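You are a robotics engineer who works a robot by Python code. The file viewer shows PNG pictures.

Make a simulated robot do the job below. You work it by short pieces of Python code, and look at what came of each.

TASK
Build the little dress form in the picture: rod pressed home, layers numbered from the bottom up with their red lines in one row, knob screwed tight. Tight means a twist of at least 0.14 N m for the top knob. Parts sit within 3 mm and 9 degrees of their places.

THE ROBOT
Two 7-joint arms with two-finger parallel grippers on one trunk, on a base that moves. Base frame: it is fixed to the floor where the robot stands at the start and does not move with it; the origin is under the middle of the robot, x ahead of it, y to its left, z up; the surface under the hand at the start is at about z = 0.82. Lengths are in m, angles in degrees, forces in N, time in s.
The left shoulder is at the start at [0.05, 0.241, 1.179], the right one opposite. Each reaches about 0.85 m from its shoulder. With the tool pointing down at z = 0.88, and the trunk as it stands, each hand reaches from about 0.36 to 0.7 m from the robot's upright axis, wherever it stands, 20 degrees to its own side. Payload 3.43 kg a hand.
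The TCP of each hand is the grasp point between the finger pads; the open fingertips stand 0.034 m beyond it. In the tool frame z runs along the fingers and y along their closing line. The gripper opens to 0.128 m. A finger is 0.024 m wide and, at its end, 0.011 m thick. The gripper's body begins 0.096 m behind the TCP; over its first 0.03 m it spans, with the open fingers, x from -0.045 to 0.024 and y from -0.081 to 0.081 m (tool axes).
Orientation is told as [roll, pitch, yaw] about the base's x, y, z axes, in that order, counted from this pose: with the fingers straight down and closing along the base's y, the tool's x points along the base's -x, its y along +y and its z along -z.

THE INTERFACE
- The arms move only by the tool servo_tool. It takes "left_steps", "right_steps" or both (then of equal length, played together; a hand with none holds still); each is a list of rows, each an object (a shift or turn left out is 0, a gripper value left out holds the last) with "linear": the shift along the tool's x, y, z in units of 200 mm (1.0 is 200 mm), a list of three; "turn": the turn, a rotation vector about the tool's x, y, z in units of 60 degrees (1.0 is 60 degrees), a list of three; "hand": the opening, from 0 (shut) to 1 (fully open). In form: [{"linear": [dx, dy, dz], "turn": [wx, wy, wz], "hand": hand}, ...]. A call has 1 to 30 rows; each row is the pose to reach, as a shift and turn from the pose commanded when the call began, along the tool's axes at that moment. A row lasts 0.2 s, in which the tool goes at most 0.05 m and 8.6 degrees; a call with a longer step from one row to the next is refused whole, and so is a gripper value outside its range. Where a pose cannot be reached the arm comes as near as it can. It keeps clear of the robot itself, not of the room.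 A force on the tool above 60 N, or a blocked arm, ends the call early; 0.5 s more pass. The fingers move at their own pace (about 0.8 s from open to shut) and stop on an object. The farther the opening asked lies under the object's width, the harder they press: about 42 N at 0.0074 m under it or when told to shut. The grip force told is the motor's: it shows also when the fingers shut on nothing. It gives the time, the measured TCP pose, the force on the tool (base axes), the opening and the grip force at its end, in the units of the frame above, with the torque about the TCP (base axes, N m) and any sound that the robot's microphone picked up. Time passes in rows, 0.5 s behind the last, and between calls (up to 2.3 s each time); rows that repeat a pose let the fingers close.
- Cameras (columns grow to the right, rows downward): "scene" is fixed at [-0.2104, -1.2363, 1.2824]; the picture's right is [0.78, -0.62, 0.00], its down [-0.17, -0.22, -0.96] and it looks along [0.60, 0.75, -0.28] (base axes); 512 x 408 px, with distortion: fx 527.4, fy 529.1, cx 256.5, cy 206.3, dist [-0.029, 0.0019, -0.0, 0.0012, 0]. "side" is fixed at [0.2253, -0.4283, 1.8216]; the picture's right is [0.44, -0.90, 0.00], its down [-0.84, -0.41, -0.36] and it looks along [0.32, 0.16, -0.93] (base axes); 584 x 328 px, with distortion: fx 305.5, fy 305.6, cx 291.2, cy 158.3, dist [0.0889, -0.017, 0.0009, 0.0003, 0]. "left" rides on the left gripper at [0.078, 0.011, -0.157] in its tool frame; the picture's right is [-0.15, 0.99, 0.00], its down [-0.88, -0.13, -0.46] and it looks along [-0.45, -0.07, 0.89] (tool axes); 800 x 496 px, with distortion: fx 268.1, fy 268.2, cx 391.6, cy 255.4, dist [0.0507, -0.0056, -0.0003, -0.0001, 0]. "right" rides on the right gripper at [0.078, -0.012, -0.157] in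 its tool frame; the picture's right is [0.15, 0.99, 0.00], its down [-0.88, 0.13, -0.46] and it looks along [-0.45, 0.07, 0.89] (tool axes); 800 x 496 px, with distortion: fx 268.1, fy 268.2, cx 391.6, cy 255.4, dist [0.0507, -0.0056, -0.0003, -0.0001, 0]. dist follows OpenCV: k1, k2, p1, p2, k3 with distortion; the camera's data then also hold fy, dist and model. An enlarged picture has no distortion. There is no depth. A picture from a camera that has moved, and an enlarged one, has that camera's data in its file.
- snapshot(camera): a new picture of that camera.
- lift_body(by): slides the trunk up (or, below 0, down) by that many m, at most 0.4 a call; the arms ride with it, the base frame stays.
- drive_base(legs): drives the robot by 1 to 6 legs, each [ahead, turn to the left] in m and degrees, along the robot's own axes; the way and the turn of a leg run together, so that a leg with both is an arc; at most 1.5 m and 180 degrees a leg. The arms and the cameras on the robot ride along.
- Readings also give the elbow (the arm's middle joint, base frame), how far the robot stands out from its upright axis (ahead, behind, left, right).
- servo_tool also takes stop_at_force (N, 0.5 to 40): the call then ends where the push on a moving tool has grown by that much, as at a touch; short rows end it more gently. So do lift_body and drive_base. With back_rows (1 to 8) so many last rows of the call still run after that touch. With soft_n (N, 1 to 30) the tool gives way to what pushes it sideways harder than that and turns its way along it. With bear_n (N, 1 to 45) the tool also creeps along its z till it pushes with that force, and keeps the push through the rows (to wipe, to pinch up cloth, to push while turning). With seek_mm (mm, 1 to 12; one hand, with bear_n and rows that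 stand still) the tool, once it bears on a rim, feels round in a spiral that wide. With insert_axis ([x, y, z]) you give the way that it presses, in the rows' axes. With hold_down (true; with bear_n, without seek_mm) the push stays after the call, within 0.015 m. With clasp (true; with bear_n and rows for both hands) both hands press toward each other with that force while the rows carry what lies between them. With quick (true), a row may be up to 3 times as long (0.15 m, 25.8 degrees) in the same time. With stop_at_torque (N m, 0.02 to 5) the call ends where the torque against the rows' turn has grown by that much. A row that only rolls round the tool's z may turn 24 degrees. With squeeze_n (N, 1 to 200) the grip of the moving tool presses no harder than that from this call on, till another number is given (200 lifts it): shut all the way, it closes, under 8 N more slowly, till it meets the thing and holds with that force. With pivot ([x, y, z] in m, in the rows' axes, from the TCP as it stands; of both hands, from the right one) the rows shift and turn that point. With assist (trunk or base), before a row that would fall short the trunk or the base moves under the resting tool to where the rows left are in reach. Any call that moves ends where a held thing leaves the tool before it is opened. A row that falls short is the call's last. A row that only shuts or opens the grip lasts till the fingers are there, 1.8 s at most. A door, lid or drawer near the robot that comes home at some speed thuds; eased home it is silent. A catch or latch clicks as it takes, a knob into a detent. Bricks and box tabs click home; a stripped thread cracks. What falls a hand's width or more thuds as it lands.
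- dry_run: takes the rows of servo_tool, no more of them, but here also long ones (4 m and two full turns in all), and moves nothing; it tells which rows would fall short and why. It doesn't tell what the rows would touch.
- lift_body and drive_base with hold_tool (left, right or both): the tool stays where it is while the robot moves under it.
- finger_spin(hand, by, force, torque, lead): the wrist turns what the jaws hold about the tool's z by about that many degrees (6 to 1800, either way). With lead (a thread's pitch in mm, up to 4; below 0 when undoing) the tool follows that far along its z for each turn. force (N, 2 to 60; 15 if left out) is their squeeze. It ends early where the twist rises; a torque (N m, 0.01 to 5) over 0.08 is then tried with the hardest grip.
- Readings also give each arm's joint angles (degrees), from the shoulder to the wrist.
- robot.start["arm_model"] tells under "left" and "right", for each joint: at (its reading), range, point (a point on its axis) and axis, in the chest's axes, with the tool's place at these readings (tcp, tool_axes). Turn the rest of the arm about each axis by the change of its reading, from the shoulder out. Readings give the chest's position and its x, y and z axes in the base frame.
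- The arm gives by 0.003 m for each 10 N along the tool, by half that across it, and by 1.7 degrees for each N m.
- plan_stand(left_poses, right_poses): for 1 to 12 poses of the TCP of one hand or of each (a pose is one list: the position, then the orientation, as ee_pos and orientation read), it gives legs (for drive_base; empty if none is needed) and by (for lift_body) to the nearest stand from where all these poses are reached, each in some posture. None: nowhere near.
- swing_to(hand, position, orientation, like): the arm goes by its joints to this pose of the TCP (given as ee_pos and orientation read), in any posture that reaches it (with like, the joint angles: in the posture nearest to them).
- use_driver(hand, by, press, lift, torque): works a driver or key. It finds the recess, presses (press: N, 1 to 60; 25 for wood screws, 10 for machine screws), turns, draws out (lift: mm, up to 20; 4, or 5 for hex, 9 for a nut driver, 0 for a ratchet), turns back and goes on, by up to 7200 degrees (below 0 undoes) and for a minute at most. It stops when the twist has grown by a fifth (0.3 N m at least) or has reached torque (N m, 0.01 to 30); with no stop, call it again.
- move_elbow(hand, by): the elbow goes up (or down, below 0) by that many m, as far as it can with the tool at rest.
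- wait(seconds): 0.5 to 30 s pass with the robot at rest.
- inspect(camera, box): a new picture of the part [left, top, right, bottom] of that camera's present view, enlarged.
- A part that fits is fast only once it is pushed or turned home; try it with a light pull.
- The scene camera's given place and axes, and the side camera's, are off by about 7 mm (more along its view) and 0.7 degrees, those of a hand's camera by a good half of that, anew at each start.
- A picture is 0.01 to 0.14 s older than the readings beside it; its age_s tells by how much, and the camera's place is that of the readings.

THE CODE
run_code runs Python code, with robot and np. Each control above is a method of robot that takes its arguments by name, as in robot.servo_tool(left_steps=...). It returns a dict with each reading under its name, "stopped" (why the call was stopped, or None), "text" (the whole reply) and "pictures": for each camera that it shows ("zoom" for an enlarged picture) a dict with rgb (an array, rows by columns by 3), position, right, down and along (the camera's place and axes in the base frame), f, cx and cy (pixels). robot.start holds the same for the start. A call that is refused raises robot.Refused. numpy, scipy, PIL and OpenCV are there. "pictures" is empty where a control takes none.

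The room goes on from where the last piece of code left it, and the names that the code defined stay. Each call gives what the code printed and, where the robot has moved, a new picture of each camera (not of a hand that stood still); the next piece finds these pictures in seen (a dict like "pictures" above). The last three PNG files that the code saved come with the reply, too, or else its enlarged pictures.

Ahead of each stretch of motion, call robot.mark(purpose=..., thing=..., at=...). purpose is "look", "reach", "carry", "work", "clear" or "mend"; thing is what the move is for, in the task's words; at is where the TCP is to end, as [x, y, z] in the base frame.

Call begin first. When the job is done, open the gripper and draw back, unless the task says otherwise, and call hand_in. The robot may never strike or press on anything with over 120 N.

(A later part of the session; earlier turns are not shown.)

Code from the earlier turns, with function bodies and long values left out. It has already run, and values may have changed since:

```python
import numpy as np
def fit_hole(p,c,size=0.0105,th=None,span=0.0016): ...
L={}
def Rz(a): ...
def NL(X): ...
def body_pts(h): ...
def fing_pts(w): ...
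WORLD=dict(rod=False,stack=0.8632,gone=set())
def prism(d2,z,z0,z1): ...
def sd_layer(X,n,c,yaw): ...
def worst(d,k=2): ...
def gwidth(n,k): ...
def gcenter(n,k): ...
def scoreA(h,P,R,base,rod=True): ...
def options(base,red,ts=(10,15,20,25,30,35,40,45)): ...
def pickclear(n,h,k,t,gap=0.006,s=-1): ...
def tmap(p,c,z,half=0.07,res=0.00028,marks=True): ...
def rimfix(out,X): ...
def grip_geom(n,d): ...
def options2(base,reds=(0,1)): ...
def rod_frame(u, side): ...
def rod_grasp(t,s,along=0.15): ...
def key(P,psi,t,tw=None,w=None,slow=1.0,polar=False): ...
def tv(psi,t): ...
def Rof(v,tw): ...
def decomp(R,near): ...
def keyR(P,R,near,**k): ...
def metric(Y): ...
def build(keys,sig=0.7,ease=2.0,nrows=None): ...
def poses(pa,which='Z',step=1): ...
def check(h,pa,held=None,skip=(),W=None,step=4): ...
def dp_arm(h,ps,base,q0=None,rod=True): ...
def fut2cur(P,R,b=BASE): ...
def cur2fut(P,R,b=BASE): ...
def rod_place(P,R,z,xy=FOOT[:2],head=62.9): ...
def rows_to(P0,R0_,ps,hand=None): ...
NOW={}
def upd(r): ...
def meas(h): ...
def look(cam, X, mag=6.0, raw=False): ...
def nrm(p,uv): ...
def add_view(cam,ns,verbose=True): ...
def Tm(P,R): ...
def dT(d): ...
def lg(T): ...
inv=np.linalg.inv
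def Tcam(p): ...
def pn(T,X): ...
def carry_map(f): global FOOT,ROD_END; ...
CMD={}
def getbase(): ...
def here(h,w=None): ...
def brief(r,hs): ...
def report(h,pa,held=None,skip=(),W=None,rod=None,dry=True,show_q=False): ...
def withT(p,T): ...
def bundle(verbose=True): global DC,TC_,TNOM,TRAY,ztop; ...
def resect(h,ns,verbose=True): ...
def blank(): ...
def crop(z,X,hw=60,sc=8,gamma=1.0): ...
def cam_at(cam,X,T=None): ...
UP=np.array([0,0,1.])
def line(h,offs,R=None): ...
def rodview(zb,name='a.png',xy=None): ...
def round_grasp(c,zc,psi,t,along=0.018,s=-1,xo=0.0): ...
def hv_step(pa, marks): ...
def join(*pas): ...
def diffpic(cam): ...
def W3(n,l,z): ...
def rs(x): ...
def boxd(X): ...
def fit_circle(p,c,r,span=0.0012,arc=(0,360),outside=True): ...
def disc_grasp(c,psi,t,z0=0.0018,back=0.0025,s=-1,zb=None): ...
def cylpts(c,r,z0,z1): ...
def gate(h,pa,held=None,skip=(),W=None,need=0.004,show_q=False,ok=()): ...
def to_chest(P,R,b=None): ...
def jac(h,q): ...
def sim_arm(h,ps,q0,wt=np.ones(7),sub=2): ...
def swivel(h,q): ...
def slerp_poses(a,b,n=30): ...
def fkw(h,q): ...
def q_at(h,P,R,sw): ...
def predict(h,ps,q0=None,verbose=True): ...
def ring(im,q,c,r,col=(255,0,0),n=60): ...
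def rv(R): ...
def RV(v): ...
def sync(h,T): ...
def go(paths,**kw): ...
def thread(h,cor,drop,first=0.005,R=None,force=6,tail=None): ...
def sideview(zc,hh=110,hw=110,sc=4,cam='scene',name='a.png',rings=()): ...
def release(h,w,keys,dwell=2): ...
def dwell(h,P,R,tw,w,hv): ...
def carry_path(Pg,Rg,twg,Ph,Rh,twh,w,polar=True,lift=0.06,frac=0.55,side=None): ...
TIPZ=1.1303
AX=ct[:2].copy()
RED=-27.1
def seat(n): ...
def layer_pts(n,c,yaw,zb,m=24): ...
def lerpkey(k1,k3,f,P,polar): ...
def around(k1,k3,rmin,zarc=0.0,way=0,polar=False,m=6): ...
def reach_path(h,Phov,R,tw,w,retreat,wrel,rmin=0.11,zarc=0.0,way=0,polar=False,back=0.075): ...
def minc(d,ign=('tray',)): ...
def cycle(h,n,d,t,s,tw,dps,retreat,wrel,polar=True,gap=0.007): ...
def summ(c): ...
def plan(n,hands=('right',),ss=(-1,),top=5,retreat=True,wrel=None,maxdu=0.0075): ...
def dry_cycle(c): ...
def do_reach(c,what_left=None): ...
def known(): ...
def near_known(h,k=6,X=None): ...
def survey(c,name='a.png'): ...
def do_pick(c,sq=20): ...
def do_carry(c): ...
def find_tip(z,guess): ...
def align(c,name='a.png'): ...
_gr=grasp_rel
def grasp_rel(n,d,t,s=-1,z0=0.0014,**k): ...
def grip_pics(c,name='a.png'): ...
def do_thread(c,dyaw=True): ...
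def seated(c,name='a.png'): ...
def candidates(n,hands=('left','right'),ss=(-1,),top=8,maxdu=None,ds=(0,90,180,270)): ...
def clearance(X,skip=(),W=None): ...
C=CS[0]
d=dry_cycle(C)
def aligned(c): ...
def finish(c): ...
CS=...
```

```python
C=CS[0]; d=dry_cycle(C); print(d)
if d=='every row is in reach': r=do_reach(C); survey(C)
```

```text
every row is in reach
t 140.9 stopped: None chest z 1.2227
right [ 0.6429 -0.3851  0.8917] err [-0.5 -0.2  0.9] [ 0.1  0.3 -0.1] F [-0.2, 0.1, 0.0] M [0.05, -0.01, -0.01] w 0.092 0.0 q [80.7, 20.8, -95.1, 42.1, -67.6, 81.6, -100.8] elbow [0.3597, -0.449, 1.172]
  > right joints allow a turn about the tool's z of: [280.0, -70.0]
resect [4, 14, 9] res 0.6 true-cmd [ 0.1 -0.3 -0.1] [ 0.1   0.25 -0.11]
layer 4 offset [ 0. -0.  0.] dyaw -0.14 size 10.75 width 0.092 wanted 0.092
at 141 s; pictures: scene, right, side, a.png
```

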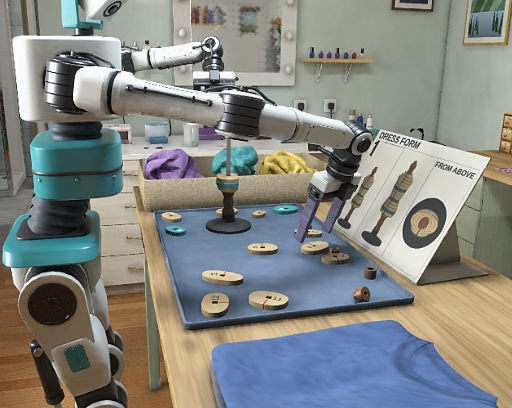

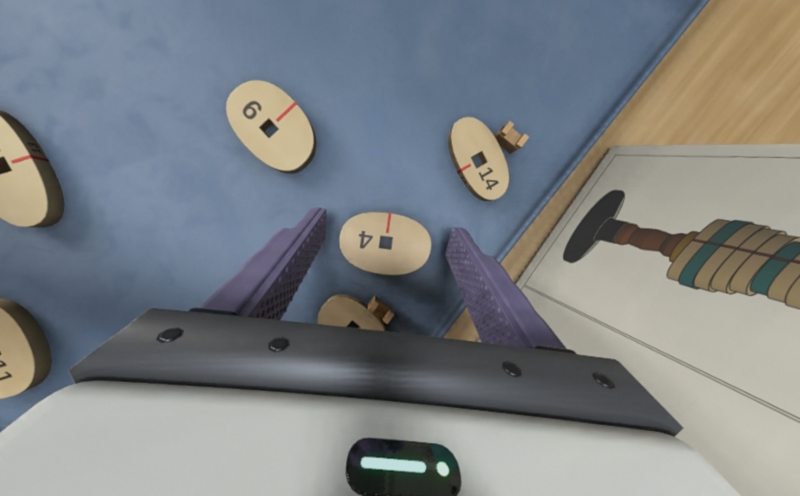

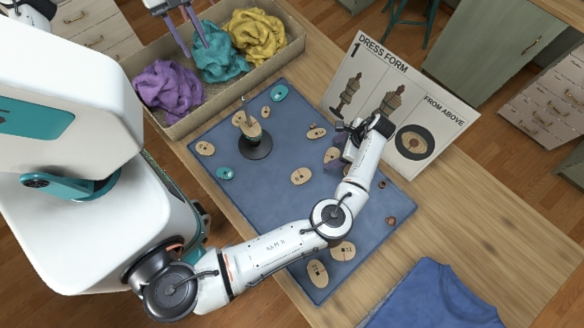

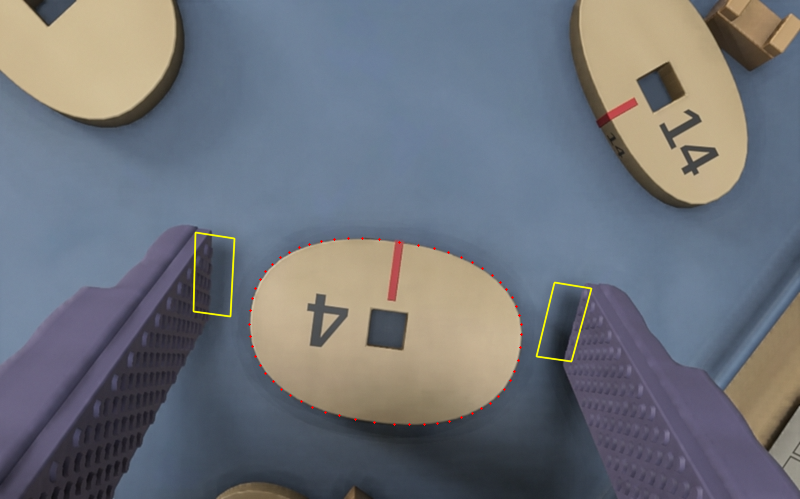

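```python
if finish(C): CS=plan(5,top=2,wrel=C['w']+0.014)
```

```text
t 143.8 stopped: None chest z 1.2227
right [ 0.6433 -0.3855  0.8629] err [-0.1 -0.6  2.1] [-0.1  0.2 -0.1] F [-0.1, 0.1, -0.1] M [-0.05, 0.0, -0.01] w 0.0769 20.1 q [77.7, 18.8, -95.1, 38.0, -68.1, 79.7, -103.5] elbow [0.3636, -0.4378, 1.1548]
  > right joints allow a turn about the tool's z of: [280.0, -70.0]
mean force [0.1, -0.25, -0.05]
resect [14, 9] res 0.2 true-cmd [ 0.4 -1.   0.5] [-0.08  0.15 -0.13]
moved by grip [0.1 0.2 0. ] 0.7
21 [('tray', 1.9), ('held-cradle0', 15.9), ('held-rod', 16.3)] every row is in reach
t 148.5 stopped: None chest z 1.2224
right [ 0.5677 -0.1099  1.174 ] err [-0.9  3.3  0.8] [0.1 0.1 0.3] F [0.4, -0.5, -0.5] M [-0.03, -0.04, -0.01] w 0.0765 19.3 q [129.9, 1.8, -97.3, 94.6, -72.2, 83.9, 95.4] elbow [0.3491, -0.3356, 1.4199]
  > right joints allow a turn about the tool's z of: [90.0, -270.0]
resect [15, 6, 5, 10] res 0.6 true-cmd [-0.7  2.5  0.4] [0.02 0.14 0.2 ]
hole [ 0.5726 -0.113   1.1467] vs expected [-0. -0.  0.] yaw -22.4 size 10.65 | tip-AX [-0.1  0. ] 88626 | tip-hole [ 0.7 -2.5]
NOT ALIGNED
at 148 s; pictures: scene, right, side, b.png
```

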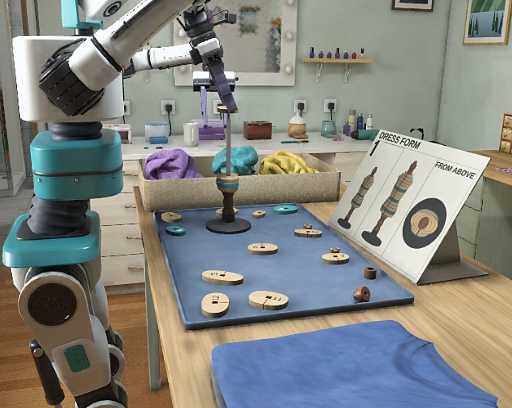

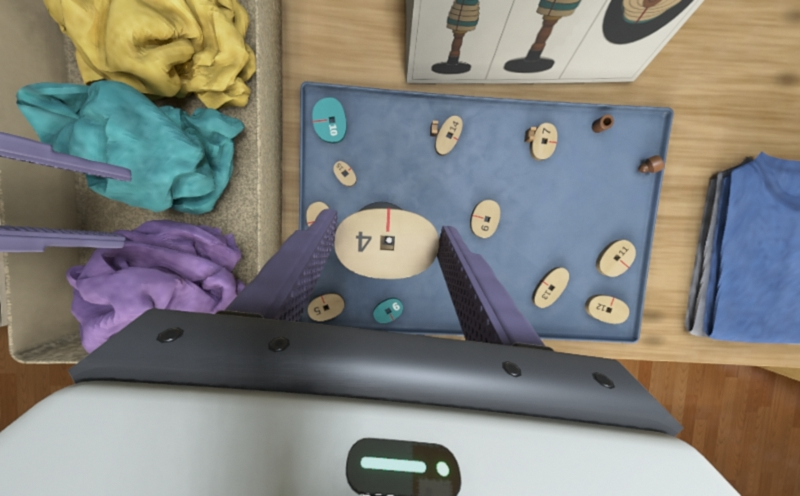

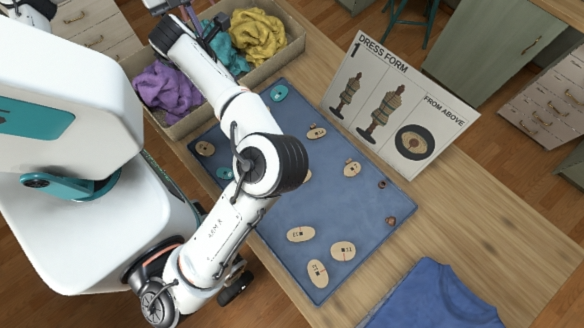

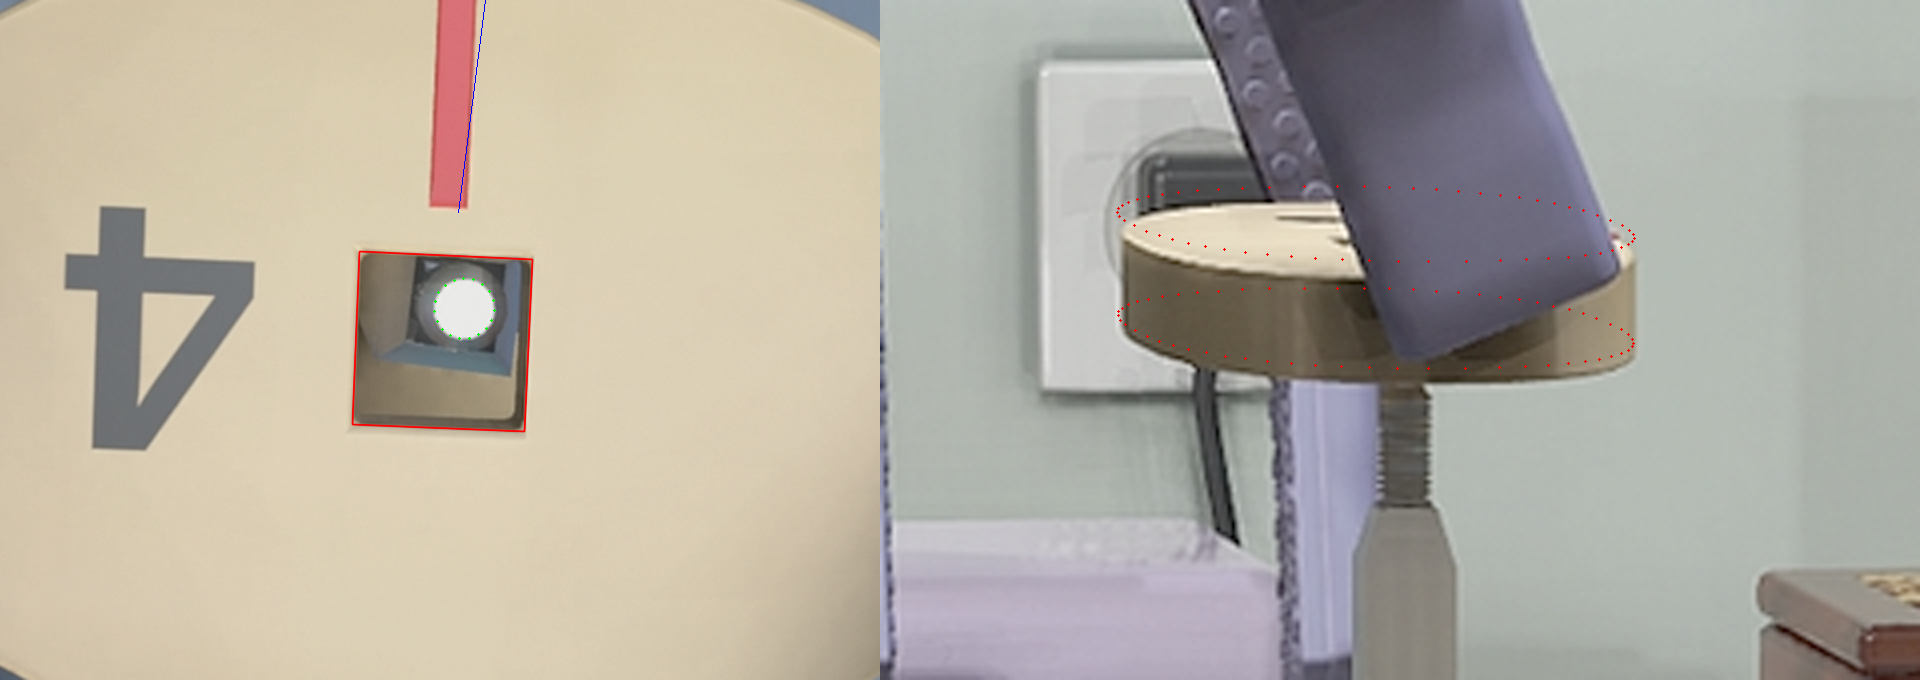

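```python
C['hole']=C['hole'].copy(); h='right'
T=resect(h,near_known(h,5)); sync(h,T); c0=(T@C['hole'])[:3,3]-0.0016*UP
z=cam_at(h,c0,T@TC_[h]); cc,th,size,cor=fit_hole(z,c0); yaw=RED+(np.degrees(th)-RED+45)%90-45; tip,sc=find_tip(z,np.r_[AX,TIPZ]); print(cc,yaw,size,tip)
if abs(yaw-RED)<9 and np.linalg.norm(tip[:2]-cc[:2])<0.004:
    P,R=CMD[h]; Dz=Rz(RED-yaw-0.8); cor=np.r_[tip[:2]-cc[:2],0]+(Dz@(P-cc)-(P-cc)); drop=(cc[2]-0.011)-seat(4)+0.0005
    robot.mark(purpose='carry',thing='layer 4',at=(P+cor-drop*UP).tolist())
    r=thread(h,cor,drop,R=Dz@R); print('went down',P[2]-NOW[h+'_ee_pos'][2],drop)
seated(C)
```

```text
resect [15, 6, 5, 10] res 0.6 true-cmd [ 0.  0. -0.] [0.02 0.14 0.2 ]
[ 0.57255796 -0.11304914  1.14513235] -22.2840024348719 0.010753683003893125 [ 0.57330182 -0.11552555  1.1303    ]
t 156.0 stopped: None chest z 1.2217
right [ 0.5689 -0.1131  1.0057] err [ 0.  -0.4  0.8] [0.4 0.  0.2] F [0.6, 2.7, 3.0] M [0.09, 0.03, 0.06] w 0.0765 19.0 q [118.0, -4.7, -113.1, 102.2, -87.2, 69.0, 114.9] elbow [0.3958, -0.3173, 1.3584]
  > right joints allow a turn about the tool's z of: [60.0, -280.0]
went down 0.16795855803503978 0.16873235279330517
at 156 s; pictures: scene, right, side, a.png
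```

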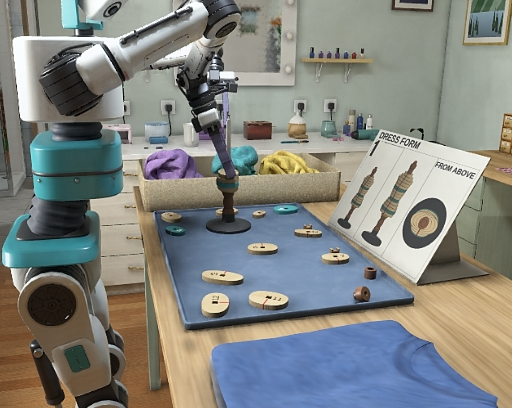

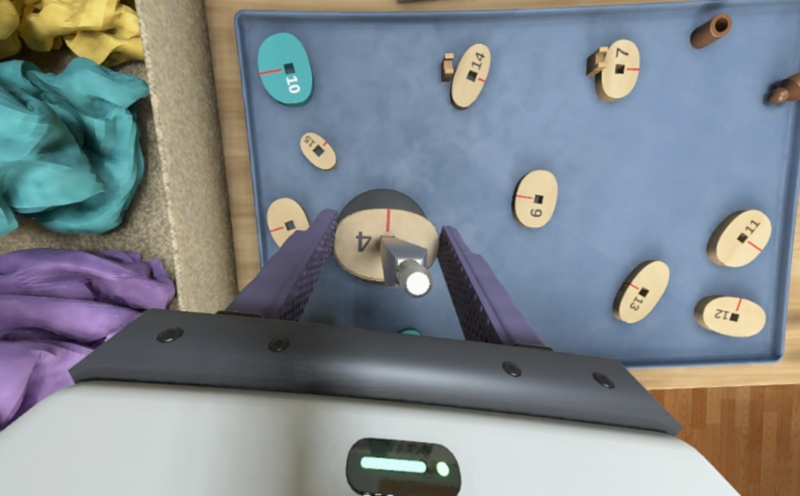

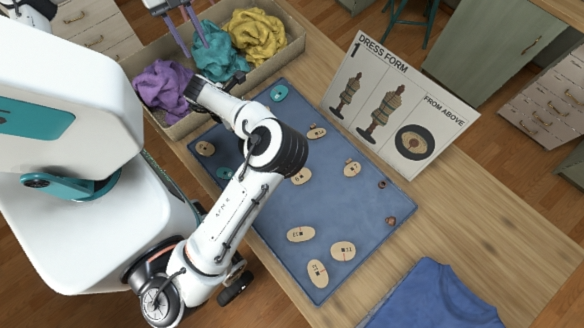

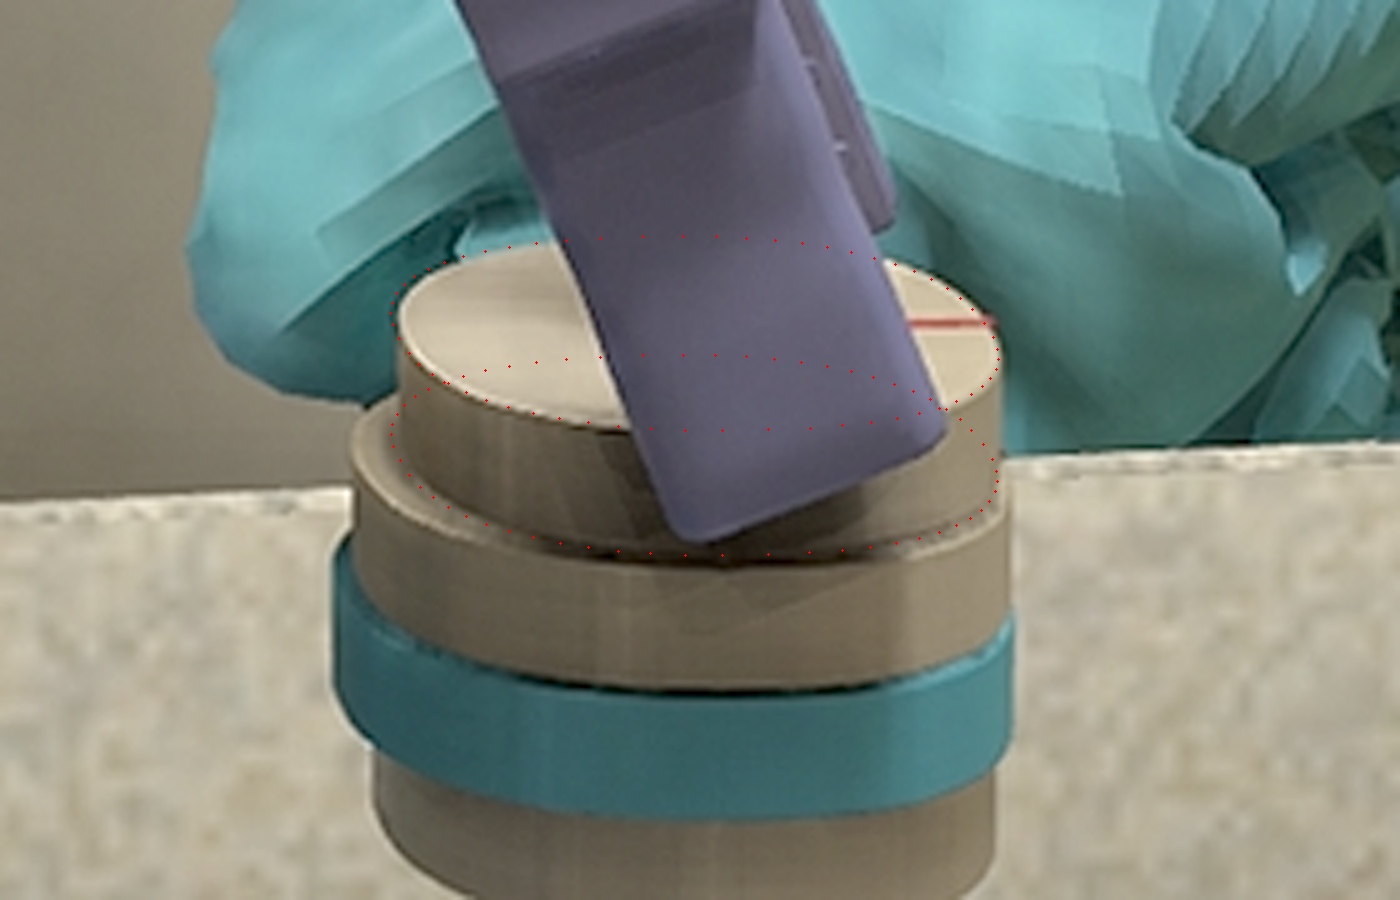

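```python
BACK={}
def grasp_rel(n,d,t,s=-1,z0=0.0013,**k): return _gr(n,d,t,s,z0=z0,back=BACK.get(n,0.0025 if d%180==0 else 0.005),**k)
for t in (18,22,26,30):
    row=[]
    for bk in (0.005,0.007,0.009):
        for d in (90,86):
            P,R,w=_gr(5,d,t,-1,z0=0.0013,back=bk); row.append((bk,d,worst(clearance(fing_pts(w)@R.T+P,(5,'tray')),1)[0][1]))
    print(t,row)
BACK[5]=0.007
CS=plan(5,top=2,wrel=C['w']+0.014)
```

```text
18 [(0.005, 90, 4.1), (0.005, 86, 5.8), (0.007, 90, 4.9), (0.007, 86, 6.4), (0.009, 90, 5.7), (0.009, 86, 7.1)]
22 [(0.005, 90, 4.3), (0.005, 86, 6.0), (0.007, 90, 5.1), (0.007, 86, 6.6), (0.009, 90, 5.9), (0.009, 86, 7.2)]
26 [(0.005, 90, 4.6), (0.005, 86, 6.2), (0.007, 90, 5.4), (0.007, 86, 6.8), (0.009, 90, 6.1), (0.009, 86, 7.5)]
30 [(0.005, 90, 5.0), (0.005, 86, 6.5), (0.007, 90, 5.7), (0.007, 86, 7.1), (0.009, 90, 6.5), (0.009, 86, 7.7)]
0 18.8 right d90 t28 s-1 tw-90 dps-27 pol1 rows 23+13 | reach m16 j2 clr 11 rod 0.099| fing 5.5 | carry m25 j2 rod 0.099 [('rim', 5.5), ('held-rim', 12.5)]| down [('rod', 22.5)] sw 99 q [98, 26, -99, 107, -82, 55, -5]
1 17.8 right d90 t22 s-1 tw-90 dps-27 pol1 rows 23+13 | reach m15 j2 clr 11 rod 0.104| fing 5.1 | carry m20 j2 rod 0.104 [('rim', 5.1), ('held-rim', 12.5)]| down [('rod', 15.6)] sw 100 q [100, 21, -99, 104, -81, 61, -4]
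at 156 s; pictures: none, as the robot has not moved
```

```python
C=cycle('right',5,90,25,-1,CS[0]['tw'],CS[0]['dps'],True,0.092,True); print(summ(C)); d=dry_cycle(C); print(d)
print(np.round([NL(y[:3]) for y in C['a']['Z'][::3]],3).tolist())
if d=='every row is in reach': r=do_reach(C); survey(C)
```

```text
right d90 t25 s-1 tw-90 dps-27 pol1 rows 23+13 | reach m15 j2 clr 11 rod 0.102| fing 5.3 | carry m22 j2 rod 0.102 [('rim', 5.3), ('held-rim', 12.5)]| down [('rod', 22.5)] sw 100 q [99, 23, -99, 106, -82, 58, -4]
every row is in reach
[[0.571, 0.103, 1.005], [0.54, 0.109, 1.022], [0.482, 0.126, 1.03], [0.473, 0.137, 1.008], [0.468, 0.155, 0.986], [0.457, 0.17, 0.964], [0.447, 0.184, 0.942], [0.439, 0.195, 0.898]]
t 162.3 stopped: None chest z 1.2243
right [0.4778 0.0185 0.8909] err [-1.6 -2.8  0.3] [-0.2  0.1 -0. ] F [0.2, 0.3, -0.2] M [0.02, 0.0, 0.03] w 0.0523 0.0 q [87.6, 0.6, -110.1, 102.8, -92.2, 46.6, -10.7] elbow [0.417, -0.3597, 1.2043]
  > right joints allow a turn about the tool's z of: [180.0, -160.0]
resect [5, 8] res 0.6 true-cmd [-0.3 -3.2 -0.8] [-0.17  0.14 -0.06]
layer 5 offset [-0. -0.  0.] dyaw 0.24 size 10.9 width 0.0523 wanted 0.0528
at 162 s; pictures: scene, right, side, a.png
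```

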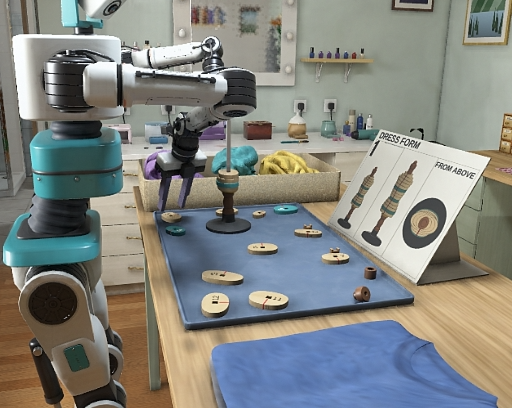

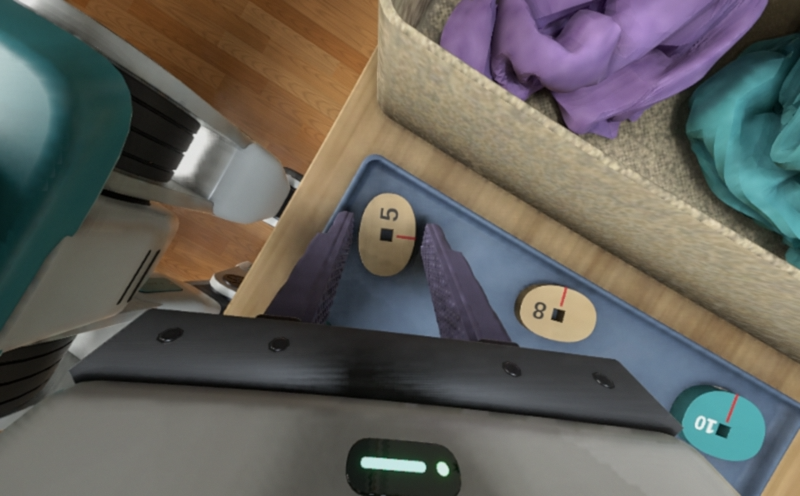

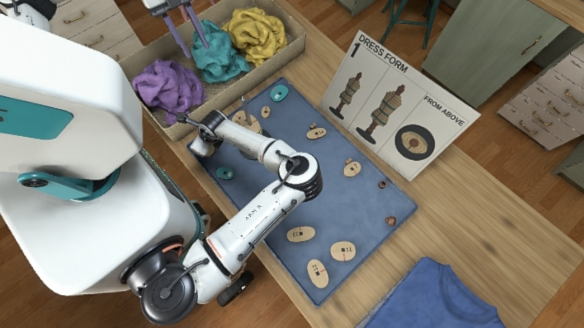

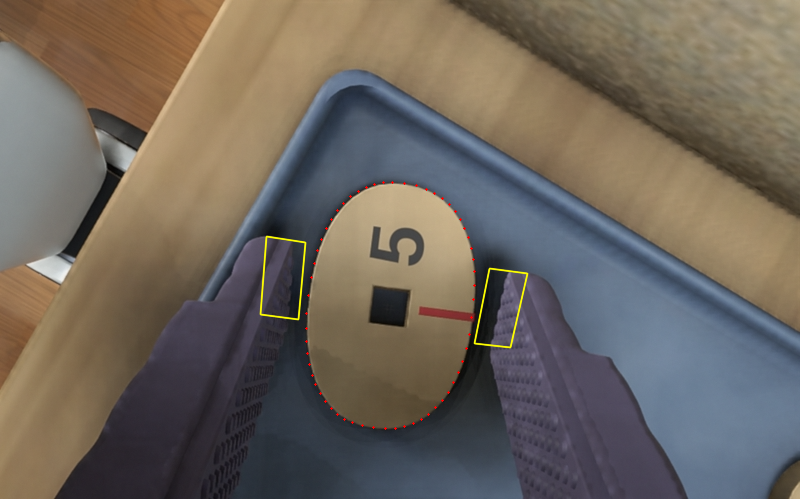

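```python
def do_pick(c,sq=None,careful=None):
    h,n=c['h'],c['n']; assert abs(NOW[h+'_width']-c['wo'])<0.0015
    sq=sq or c.get('sq',20); careful=c['cf']<0.012 if careful is None else careful
    cc,yaw,size=c['seen']; assert np.linalg.norm(cc-L[n]['c'])<0.002
    a=build([here(h),keyR(c['Pg']+0.018*UP,c['Rg'],c['tw'],slow=3),keyR(c['Pg'],c['Rg'],c['tw'],slow=4)],sig=0.3); a['hv']=[None]*len(a['Z'])
    robot.mark(purpose='reach',thing='layer %d'%n,at=c['Pg'].tolist())
    if careful:
        r=go({h:a},stop_at_force=4)
        if r['stopped']: return False
        r=go({h:dwell(h,c['Pg'],c['Rg'],c['tw'],c['w'],[0,0])},squeeze_n=sq)
    else: r=go({h:join(a,dwell(h,c['Pg'],c['Rg'],c['tw'],c['w'],[None,0,0]))},squeeze_n=sq)
    mf=r.get(h+'_mean force',[0,0,0]); print('mean force',mf)
    ok=abs(r[h+'_width']-c['w'])<0.0025 and not r['stopped'] and np.linalg.norm(mf)<5
    WORLD['gone']|={n}
    Tg=resect(h,near_known(h,5)); c['Tg']=Tg
    z=cam_at(h,L[n]['c'],Tg@TC_[h]); c2,th,size,_=fit_hole(z,L[n]['c']); dth=(np.degrees(th)-yaw+45)%90-45
    print('moved by grip',((c2-L[n]['c'])*1000).round(1),round(dth,1)); c['hole']=inv(Tg)@Tm(c2,Rz(yaw+dth))
    return ok
if finish(C): CS=plan(6,hands=('left','right'),ss=(-1,1),top=6,wrel=C['w']+0.014)
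```

```text
t 164.2 stopped: None chest z 1.2242
right [0.4796 0.0225 0.8616] err [0.2 1.2 1. ] [-0.3  0.2  0. ] F [0.0, 1.0, 0.3] M [-0.01, -0.01, 0.03] w 0.0523 0.0 q [84.3, -0.9, -112.6, 99.8, -95.0, 44.7, -11.0] elbow [0.4195, -0.3473, 1.1849]
  > right joints allow a turn about the tool's z of: [210.0, -160.0]
t 165.6 stopped: None chest z 1.2242
right [0.4793 0.0226 0.8615] err [-0.1  1.3  0.9] [-0.3  0.3  0.2] F [-0.8, -0.4, 0.9] M [0.0, -0.01, -0.01] w 0.0459 20.2 q [84.3, -0.9, -112.5, 99.8, -94.9, 44.7, -11.1] elbow [0.4195, -0.3473, 1.1849]
  > right joints allow a turn about the tool's z of: [210.0, -160.0]
mean force [0.17, -0.14, 0.08]
resect [] res  true-cmd [-0.2  1.1  0.4] [-0.24  0.23  0.09]
moved by grip [-0.4 -0.   0. ] 1.3
13 [('tray', 1.7), ('rim', 4.7), ('held-rim', 11.5)] every row is in reach
t 168.5 stopped: None chest z 1.2218
right [ 0.5715 -0.1246  1.1739] err [ 2.  -0.6  0.9] [-0.1 -0.1  0.1] F [0.4, -0.7, -1.0] M [-0.02, 0.01, 0.03] w 0.0459 19.9 q [111.9, 21.3, -85.9, 96.8, -65.3, 74.4, -6.0] elbow [0.3439, -0.4444, 1.3331]
  > right joints allow a turn about the tool's z of: [230.0, -170.0]
resect [8, 6, 15, 10] res 0.4 true-cmd [ 1.7 -0.8  0.5] [ 0.03 -0.11  0.09]
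hole [ 0.5753 -0.1164  1.1469] vs expected [ 0.1 -0.1  0. ] yaw -28.1 size 10.8 | tip-AX [ 0.3 -0.4] 84664 | tip-hole [-1.6  0.5]
{'margin': 39, 'joint': np.int64(4), 'row': np.int64(11), 'arm_rod': np.float64(0.145), 'elbow_z': np.float64(1.26), 'sw': 99, 'q': [98, 23, -98, 105, -83, 58, -2], 'step': 2}
t 175.0 stopped: stopped in row 10 (right hand): the force on the tool changed by as much as was asked; the commanded pose now lies on the row's line, as far along as the tool got chest z 1.2224
right [ 0.5686 -0.1233  1.0383] err [0. 0. 0.] [0. 0. 0.] F [2.4, -3.0, -1.5] M [-0.09, -0.04, -0.02] w 0.0459 20.9 q [100.5, 22.6, -96.1, 105.2, -79.9, 61.0, -3.2] elbow [0.3533, -0.4555, 1.2737]
  > right joints allow a turn about the tool's z of: [230.0, -170.0]
  > stopped in row 10 (right hand): the force on the tool changed by as much as was asked; the commanded pose now lies on the row's line, as far along as the tool got
went down 0.1352 of 0.16
0 6.0 right d180 t22 s-1 tw-171 dps143 pol1 rows 14+23 | reach m10 j4 clr 22 rod 0.163| fing 11.3 | carry m1 j6 rod 0.141 [('rim', 11.3), ('held-rod', 14.0)]| down [('rod', 10.7)] sw 90 q [92, -1, -89, 64, -68, 99, -108]
1 6.0 right d180 t22 s-1 tw-171 dps143 pol0 rows 14+23 | reach m10 j4 clr 22 rod 0.163| fing 11.3 | carry m-1 j6 rod 0.138 [('rim', 11.3), ('held-rod', 14.0)]| down [('rod', 10.7)] sw 83 q [89, -2, -83, 64, -73, 103, -107]
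2 5.7 left d270 t22 s-1 tw-81 dps143 pol1 rows 47+23 | reach m11 j6 clr 20 rod 0.085| fing 3.5 | carry m12 j6 rod 0.084 [('rim', 3.5), ('held-rod', 14.0)]| down [('rod', 13.7)] sw 88 q [90, 40, -87, 110, -79, 73, -26]
3 5.7 left d270 t22 s-1 tw-81 dps143 pol0 rows 47+23 | reach m11 j6 clr 20 rod 0.085| fing 3.5 | carry m12 j6 rod 0.085 [('rim', 3.5), ('held-rod', 14.0)]| down [('rod', 13.7)] sw 83 q [86, 40, -81, 110, -82, 77, -25]
4 2.2 left d90 t22 s-1 tw99 dps143 pol1 rows 25+23 | reach m-2 j4 clr 20 rod 0.205| fing 7.5 | carry m-13 j6 rod 0.112 [('rim', 7.5), ('held-rod', 14.0)]| down [('rod', 13.7)] sw 89 q [91, 7, -87, 92, -93, 114, 170]
5 2.2 left d90 t22 s-1 tw99 dps143 pol0 rows 25+23 | reach m-2 j4 clr 20 rod 0.205| fing 7.5 | carry m-2 j6 rod 0.127 [('rim', 7.5), ('held-rod', 14.0)]| down [('rod', 13.7)] sw 104 q [102, 6, -99, 92, -83, 103, 169]
6 -0.6 right d180 t28 s1 tw9 dps-217 pol1 rows 28+32 | reach m8 j4 clr 18 rod 0.099| fing 9.9 | carry m-4 j6 rod 0.147 [('rim', 9.9), ('held-rod', 14.0)]| down [('rod', 6.2)] sw 101 q [96, -4, -99, 55, -55, 98, 64]
7 -0.6 right d180 t28 s1 tw9 dps-217 pol0 rows 28+33 | reach m8 j4 clr 18 rod 0.099| fing 9.9 | carry m3 j6 rod 0.148 [('rim', 9.9), ('held-rod', 14.0)]| down [('rod', 6.2)] sw 108 q [99, -5, -105, 55, -48, 96, 62]
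8 -0.6 right d180 t28 s-1 tw-171 dps143 pol1 rows 14+23 | reach m6 j4 clr 23 rod 0.163| fing 9.9 | carry m-2 j6 rod 0.145 [('rim', 9.9), ('held-rod', 14.0)]| down [('rod', 24.4)] sw 92 q [92, -4, -91, 55, -62, 102, -114]
9 -0.6 right d180 t28 s-1 tw-171 dps143 pol0 rows 14+23 | reach m6 j4 clr 23 rod 0.163| fing 9.9 | carry m-5 j6 rod 0.142 [('rim', 9.9), ('held-rod', 14.0)]| down [('rod', 24.4)] sw 82 q [87, -4, -83, 55, -71, 106, -112]
10 -0.8 left d180 t28 s1 tw9 dps143 pol1 rows 37+23 | reach m0 j4 clr 23 rod 0.138| fing 9.9 | carry m-4 j6 rod 0.132 [('rim', 9.9), ('held-rod', 14.0)]| down [('rod', 6.2)] sw 96 q [95, 13, -95, 72, -61, 104, 56]
11 -0.8 left d180 t28 s1 tw9 dps143 pol0 rows 37+23 | reach m0 j4 clr 23 rod 0.138| fing 9.9 | carry m-5 j6 rod 0.132 [('rim', 9.9), ('held-rod', 14.0)]| down [('rod', 6.2)] sw 93 q [93, 13, -93, 72, -64, 105, 57]
at 175 s; pictures: scene, right, side, b.png, a.png
```

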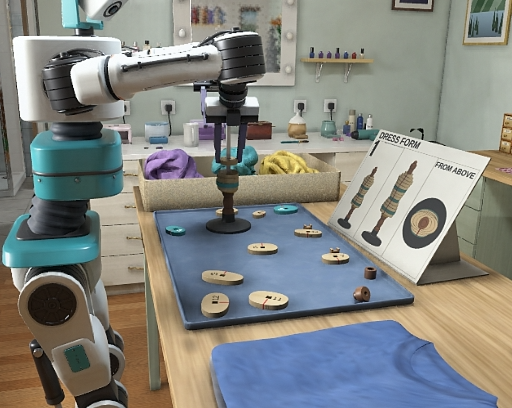

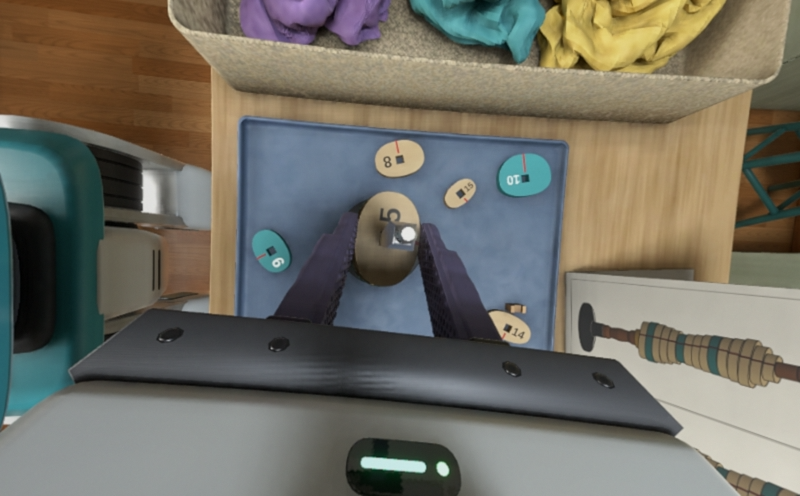

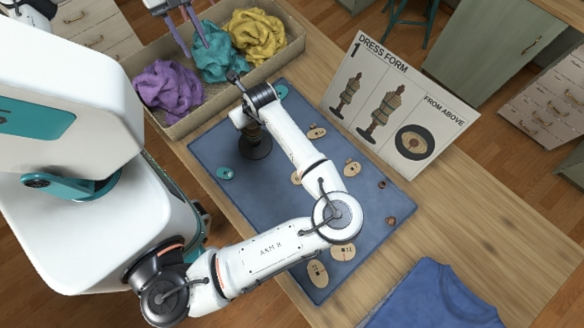

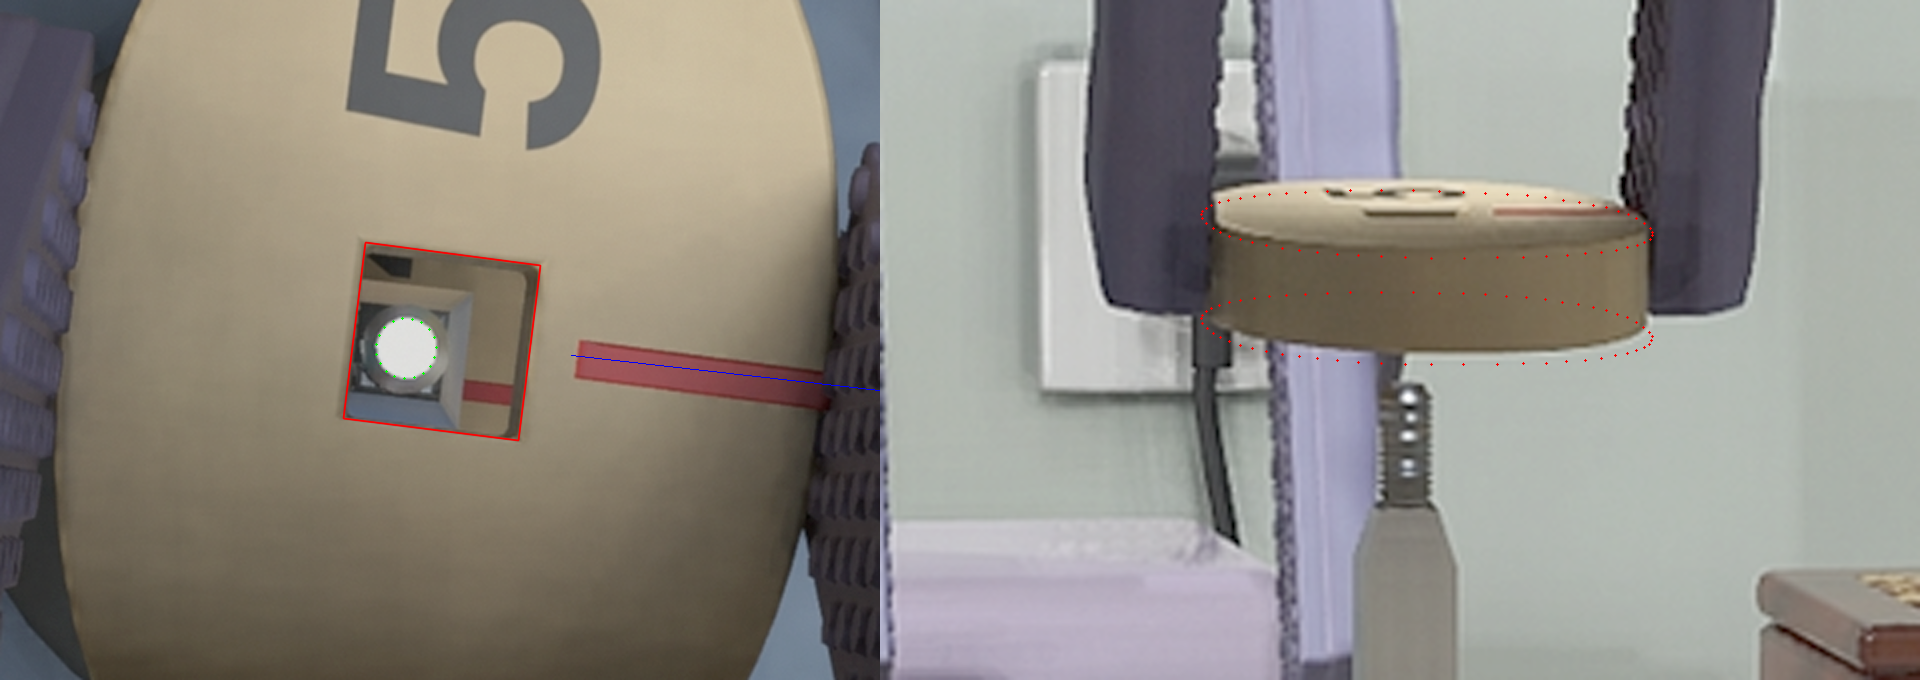

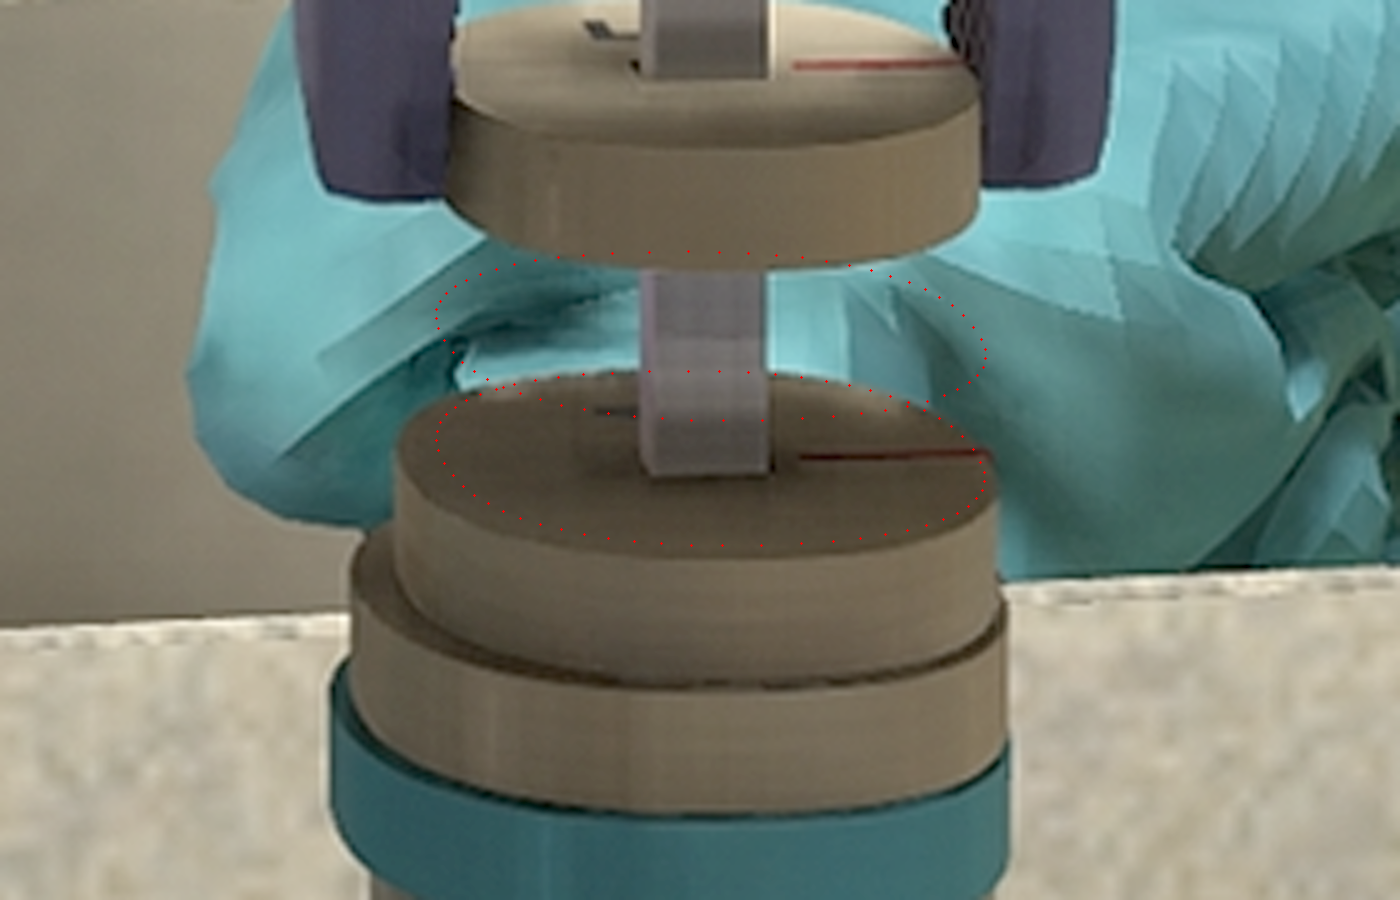

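```python
cor=np.array([0.0009,-0.0010,0]); drop=0.0262
robot.mark(purpose='carry',thing='layer 5',at=(CMD['right'][0]+cor-drop*UP).tolist())
r=thread('right',cor,drop); seated(C)
def thread(h,cor,drop,first=0.005,R=None,force=7,fixed=np.zeros(3)):
    ds=[first*0.4,first]+list(np.linspace(first,drop-0.004,int(np.ceil((drop-0.004-first)/0.015))+1)[1:])+[drop-0.002,drop]
    offs=[(fixed+cor*np.interp(d,[0.02,0.06],[0.7,0.35]))*(0.7 if i==0 else 1)-d*UP for i,d in enumerate(ds)]
    return go({h:line(h,offs,R)},stop_at_force=force)
def do_thread(c,dyaw=True):
    h,n=c['h'],c['n']; cc,yaw,tip=c['al']; cor=np.r_[tip[:2]-cc[:2],0]; drop=(cc[2]-0.011)-seat(n)+0.0012
    assert np.linalg.norm(cor)<0.005 and abs(yaw-RED)<9
    P,R=CMD[h]; R2=R; fx=np.zeros(3)
    if dyaw and abs(yaw-RED)>0.7:
        Dz=Rz(RED-yaw); R2=Dz@R; fx=Dz@(P-cc)-(P-cc)
    fx=fx+0.65*np.r_[c['slip'][:2]*-1,0]; cor=cor+np.r_[c['slip'][:2],0]*0.65
    qs,o=predict(h,[(P-d*UP,R) for d in np.linspace(0,drop,12)],verbose=False); assert o['arm_rod']>0.075
    z0=P[2]; robot.mark(purpose='carry',thing='layer %d'%n,at=(P+cor+fx-drop*UP).tolist())
    r=thread(h,cor,drop,R=R2,fixed=fx); c['short']=drop-(z0-NOW[h+'_ee_pos'][2]); print('went down',round(z0-NOW[h+'_ee_pos'][2],4),'of',round(drop,4))
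    return r
_align=align
def align(c,name='a.png'):
    _align(c,name); h=c['h']
    c['slip']=c['al'][0]-(Tm(*CMD[h])@c['hole'])[:3,3]; c['slip']=np.where(np.abs(c['slip'])>0.001,c['slip'],0)
```

```text
t 176.7 stopped: None chest z 1.2227
right [ 0.5681 -0.1244  1.0145] err [-1.4 -0.1  2.4] [ 0.2  0.1 -0.1] F [2.1, 1.6, 2.3] M [0.0, -0.09, -0.01] w 0.0459 21.0 q [97.9, 22.9, -97.8, 105.4, -82.4, 58.8, -3.4] elbow [0.3532, -0.46, 1.2617]
  > right joints allow a turn about the tool's z of: [180.0, -160.0]
at 177 s; pictures: scene, right, side, a.png
```

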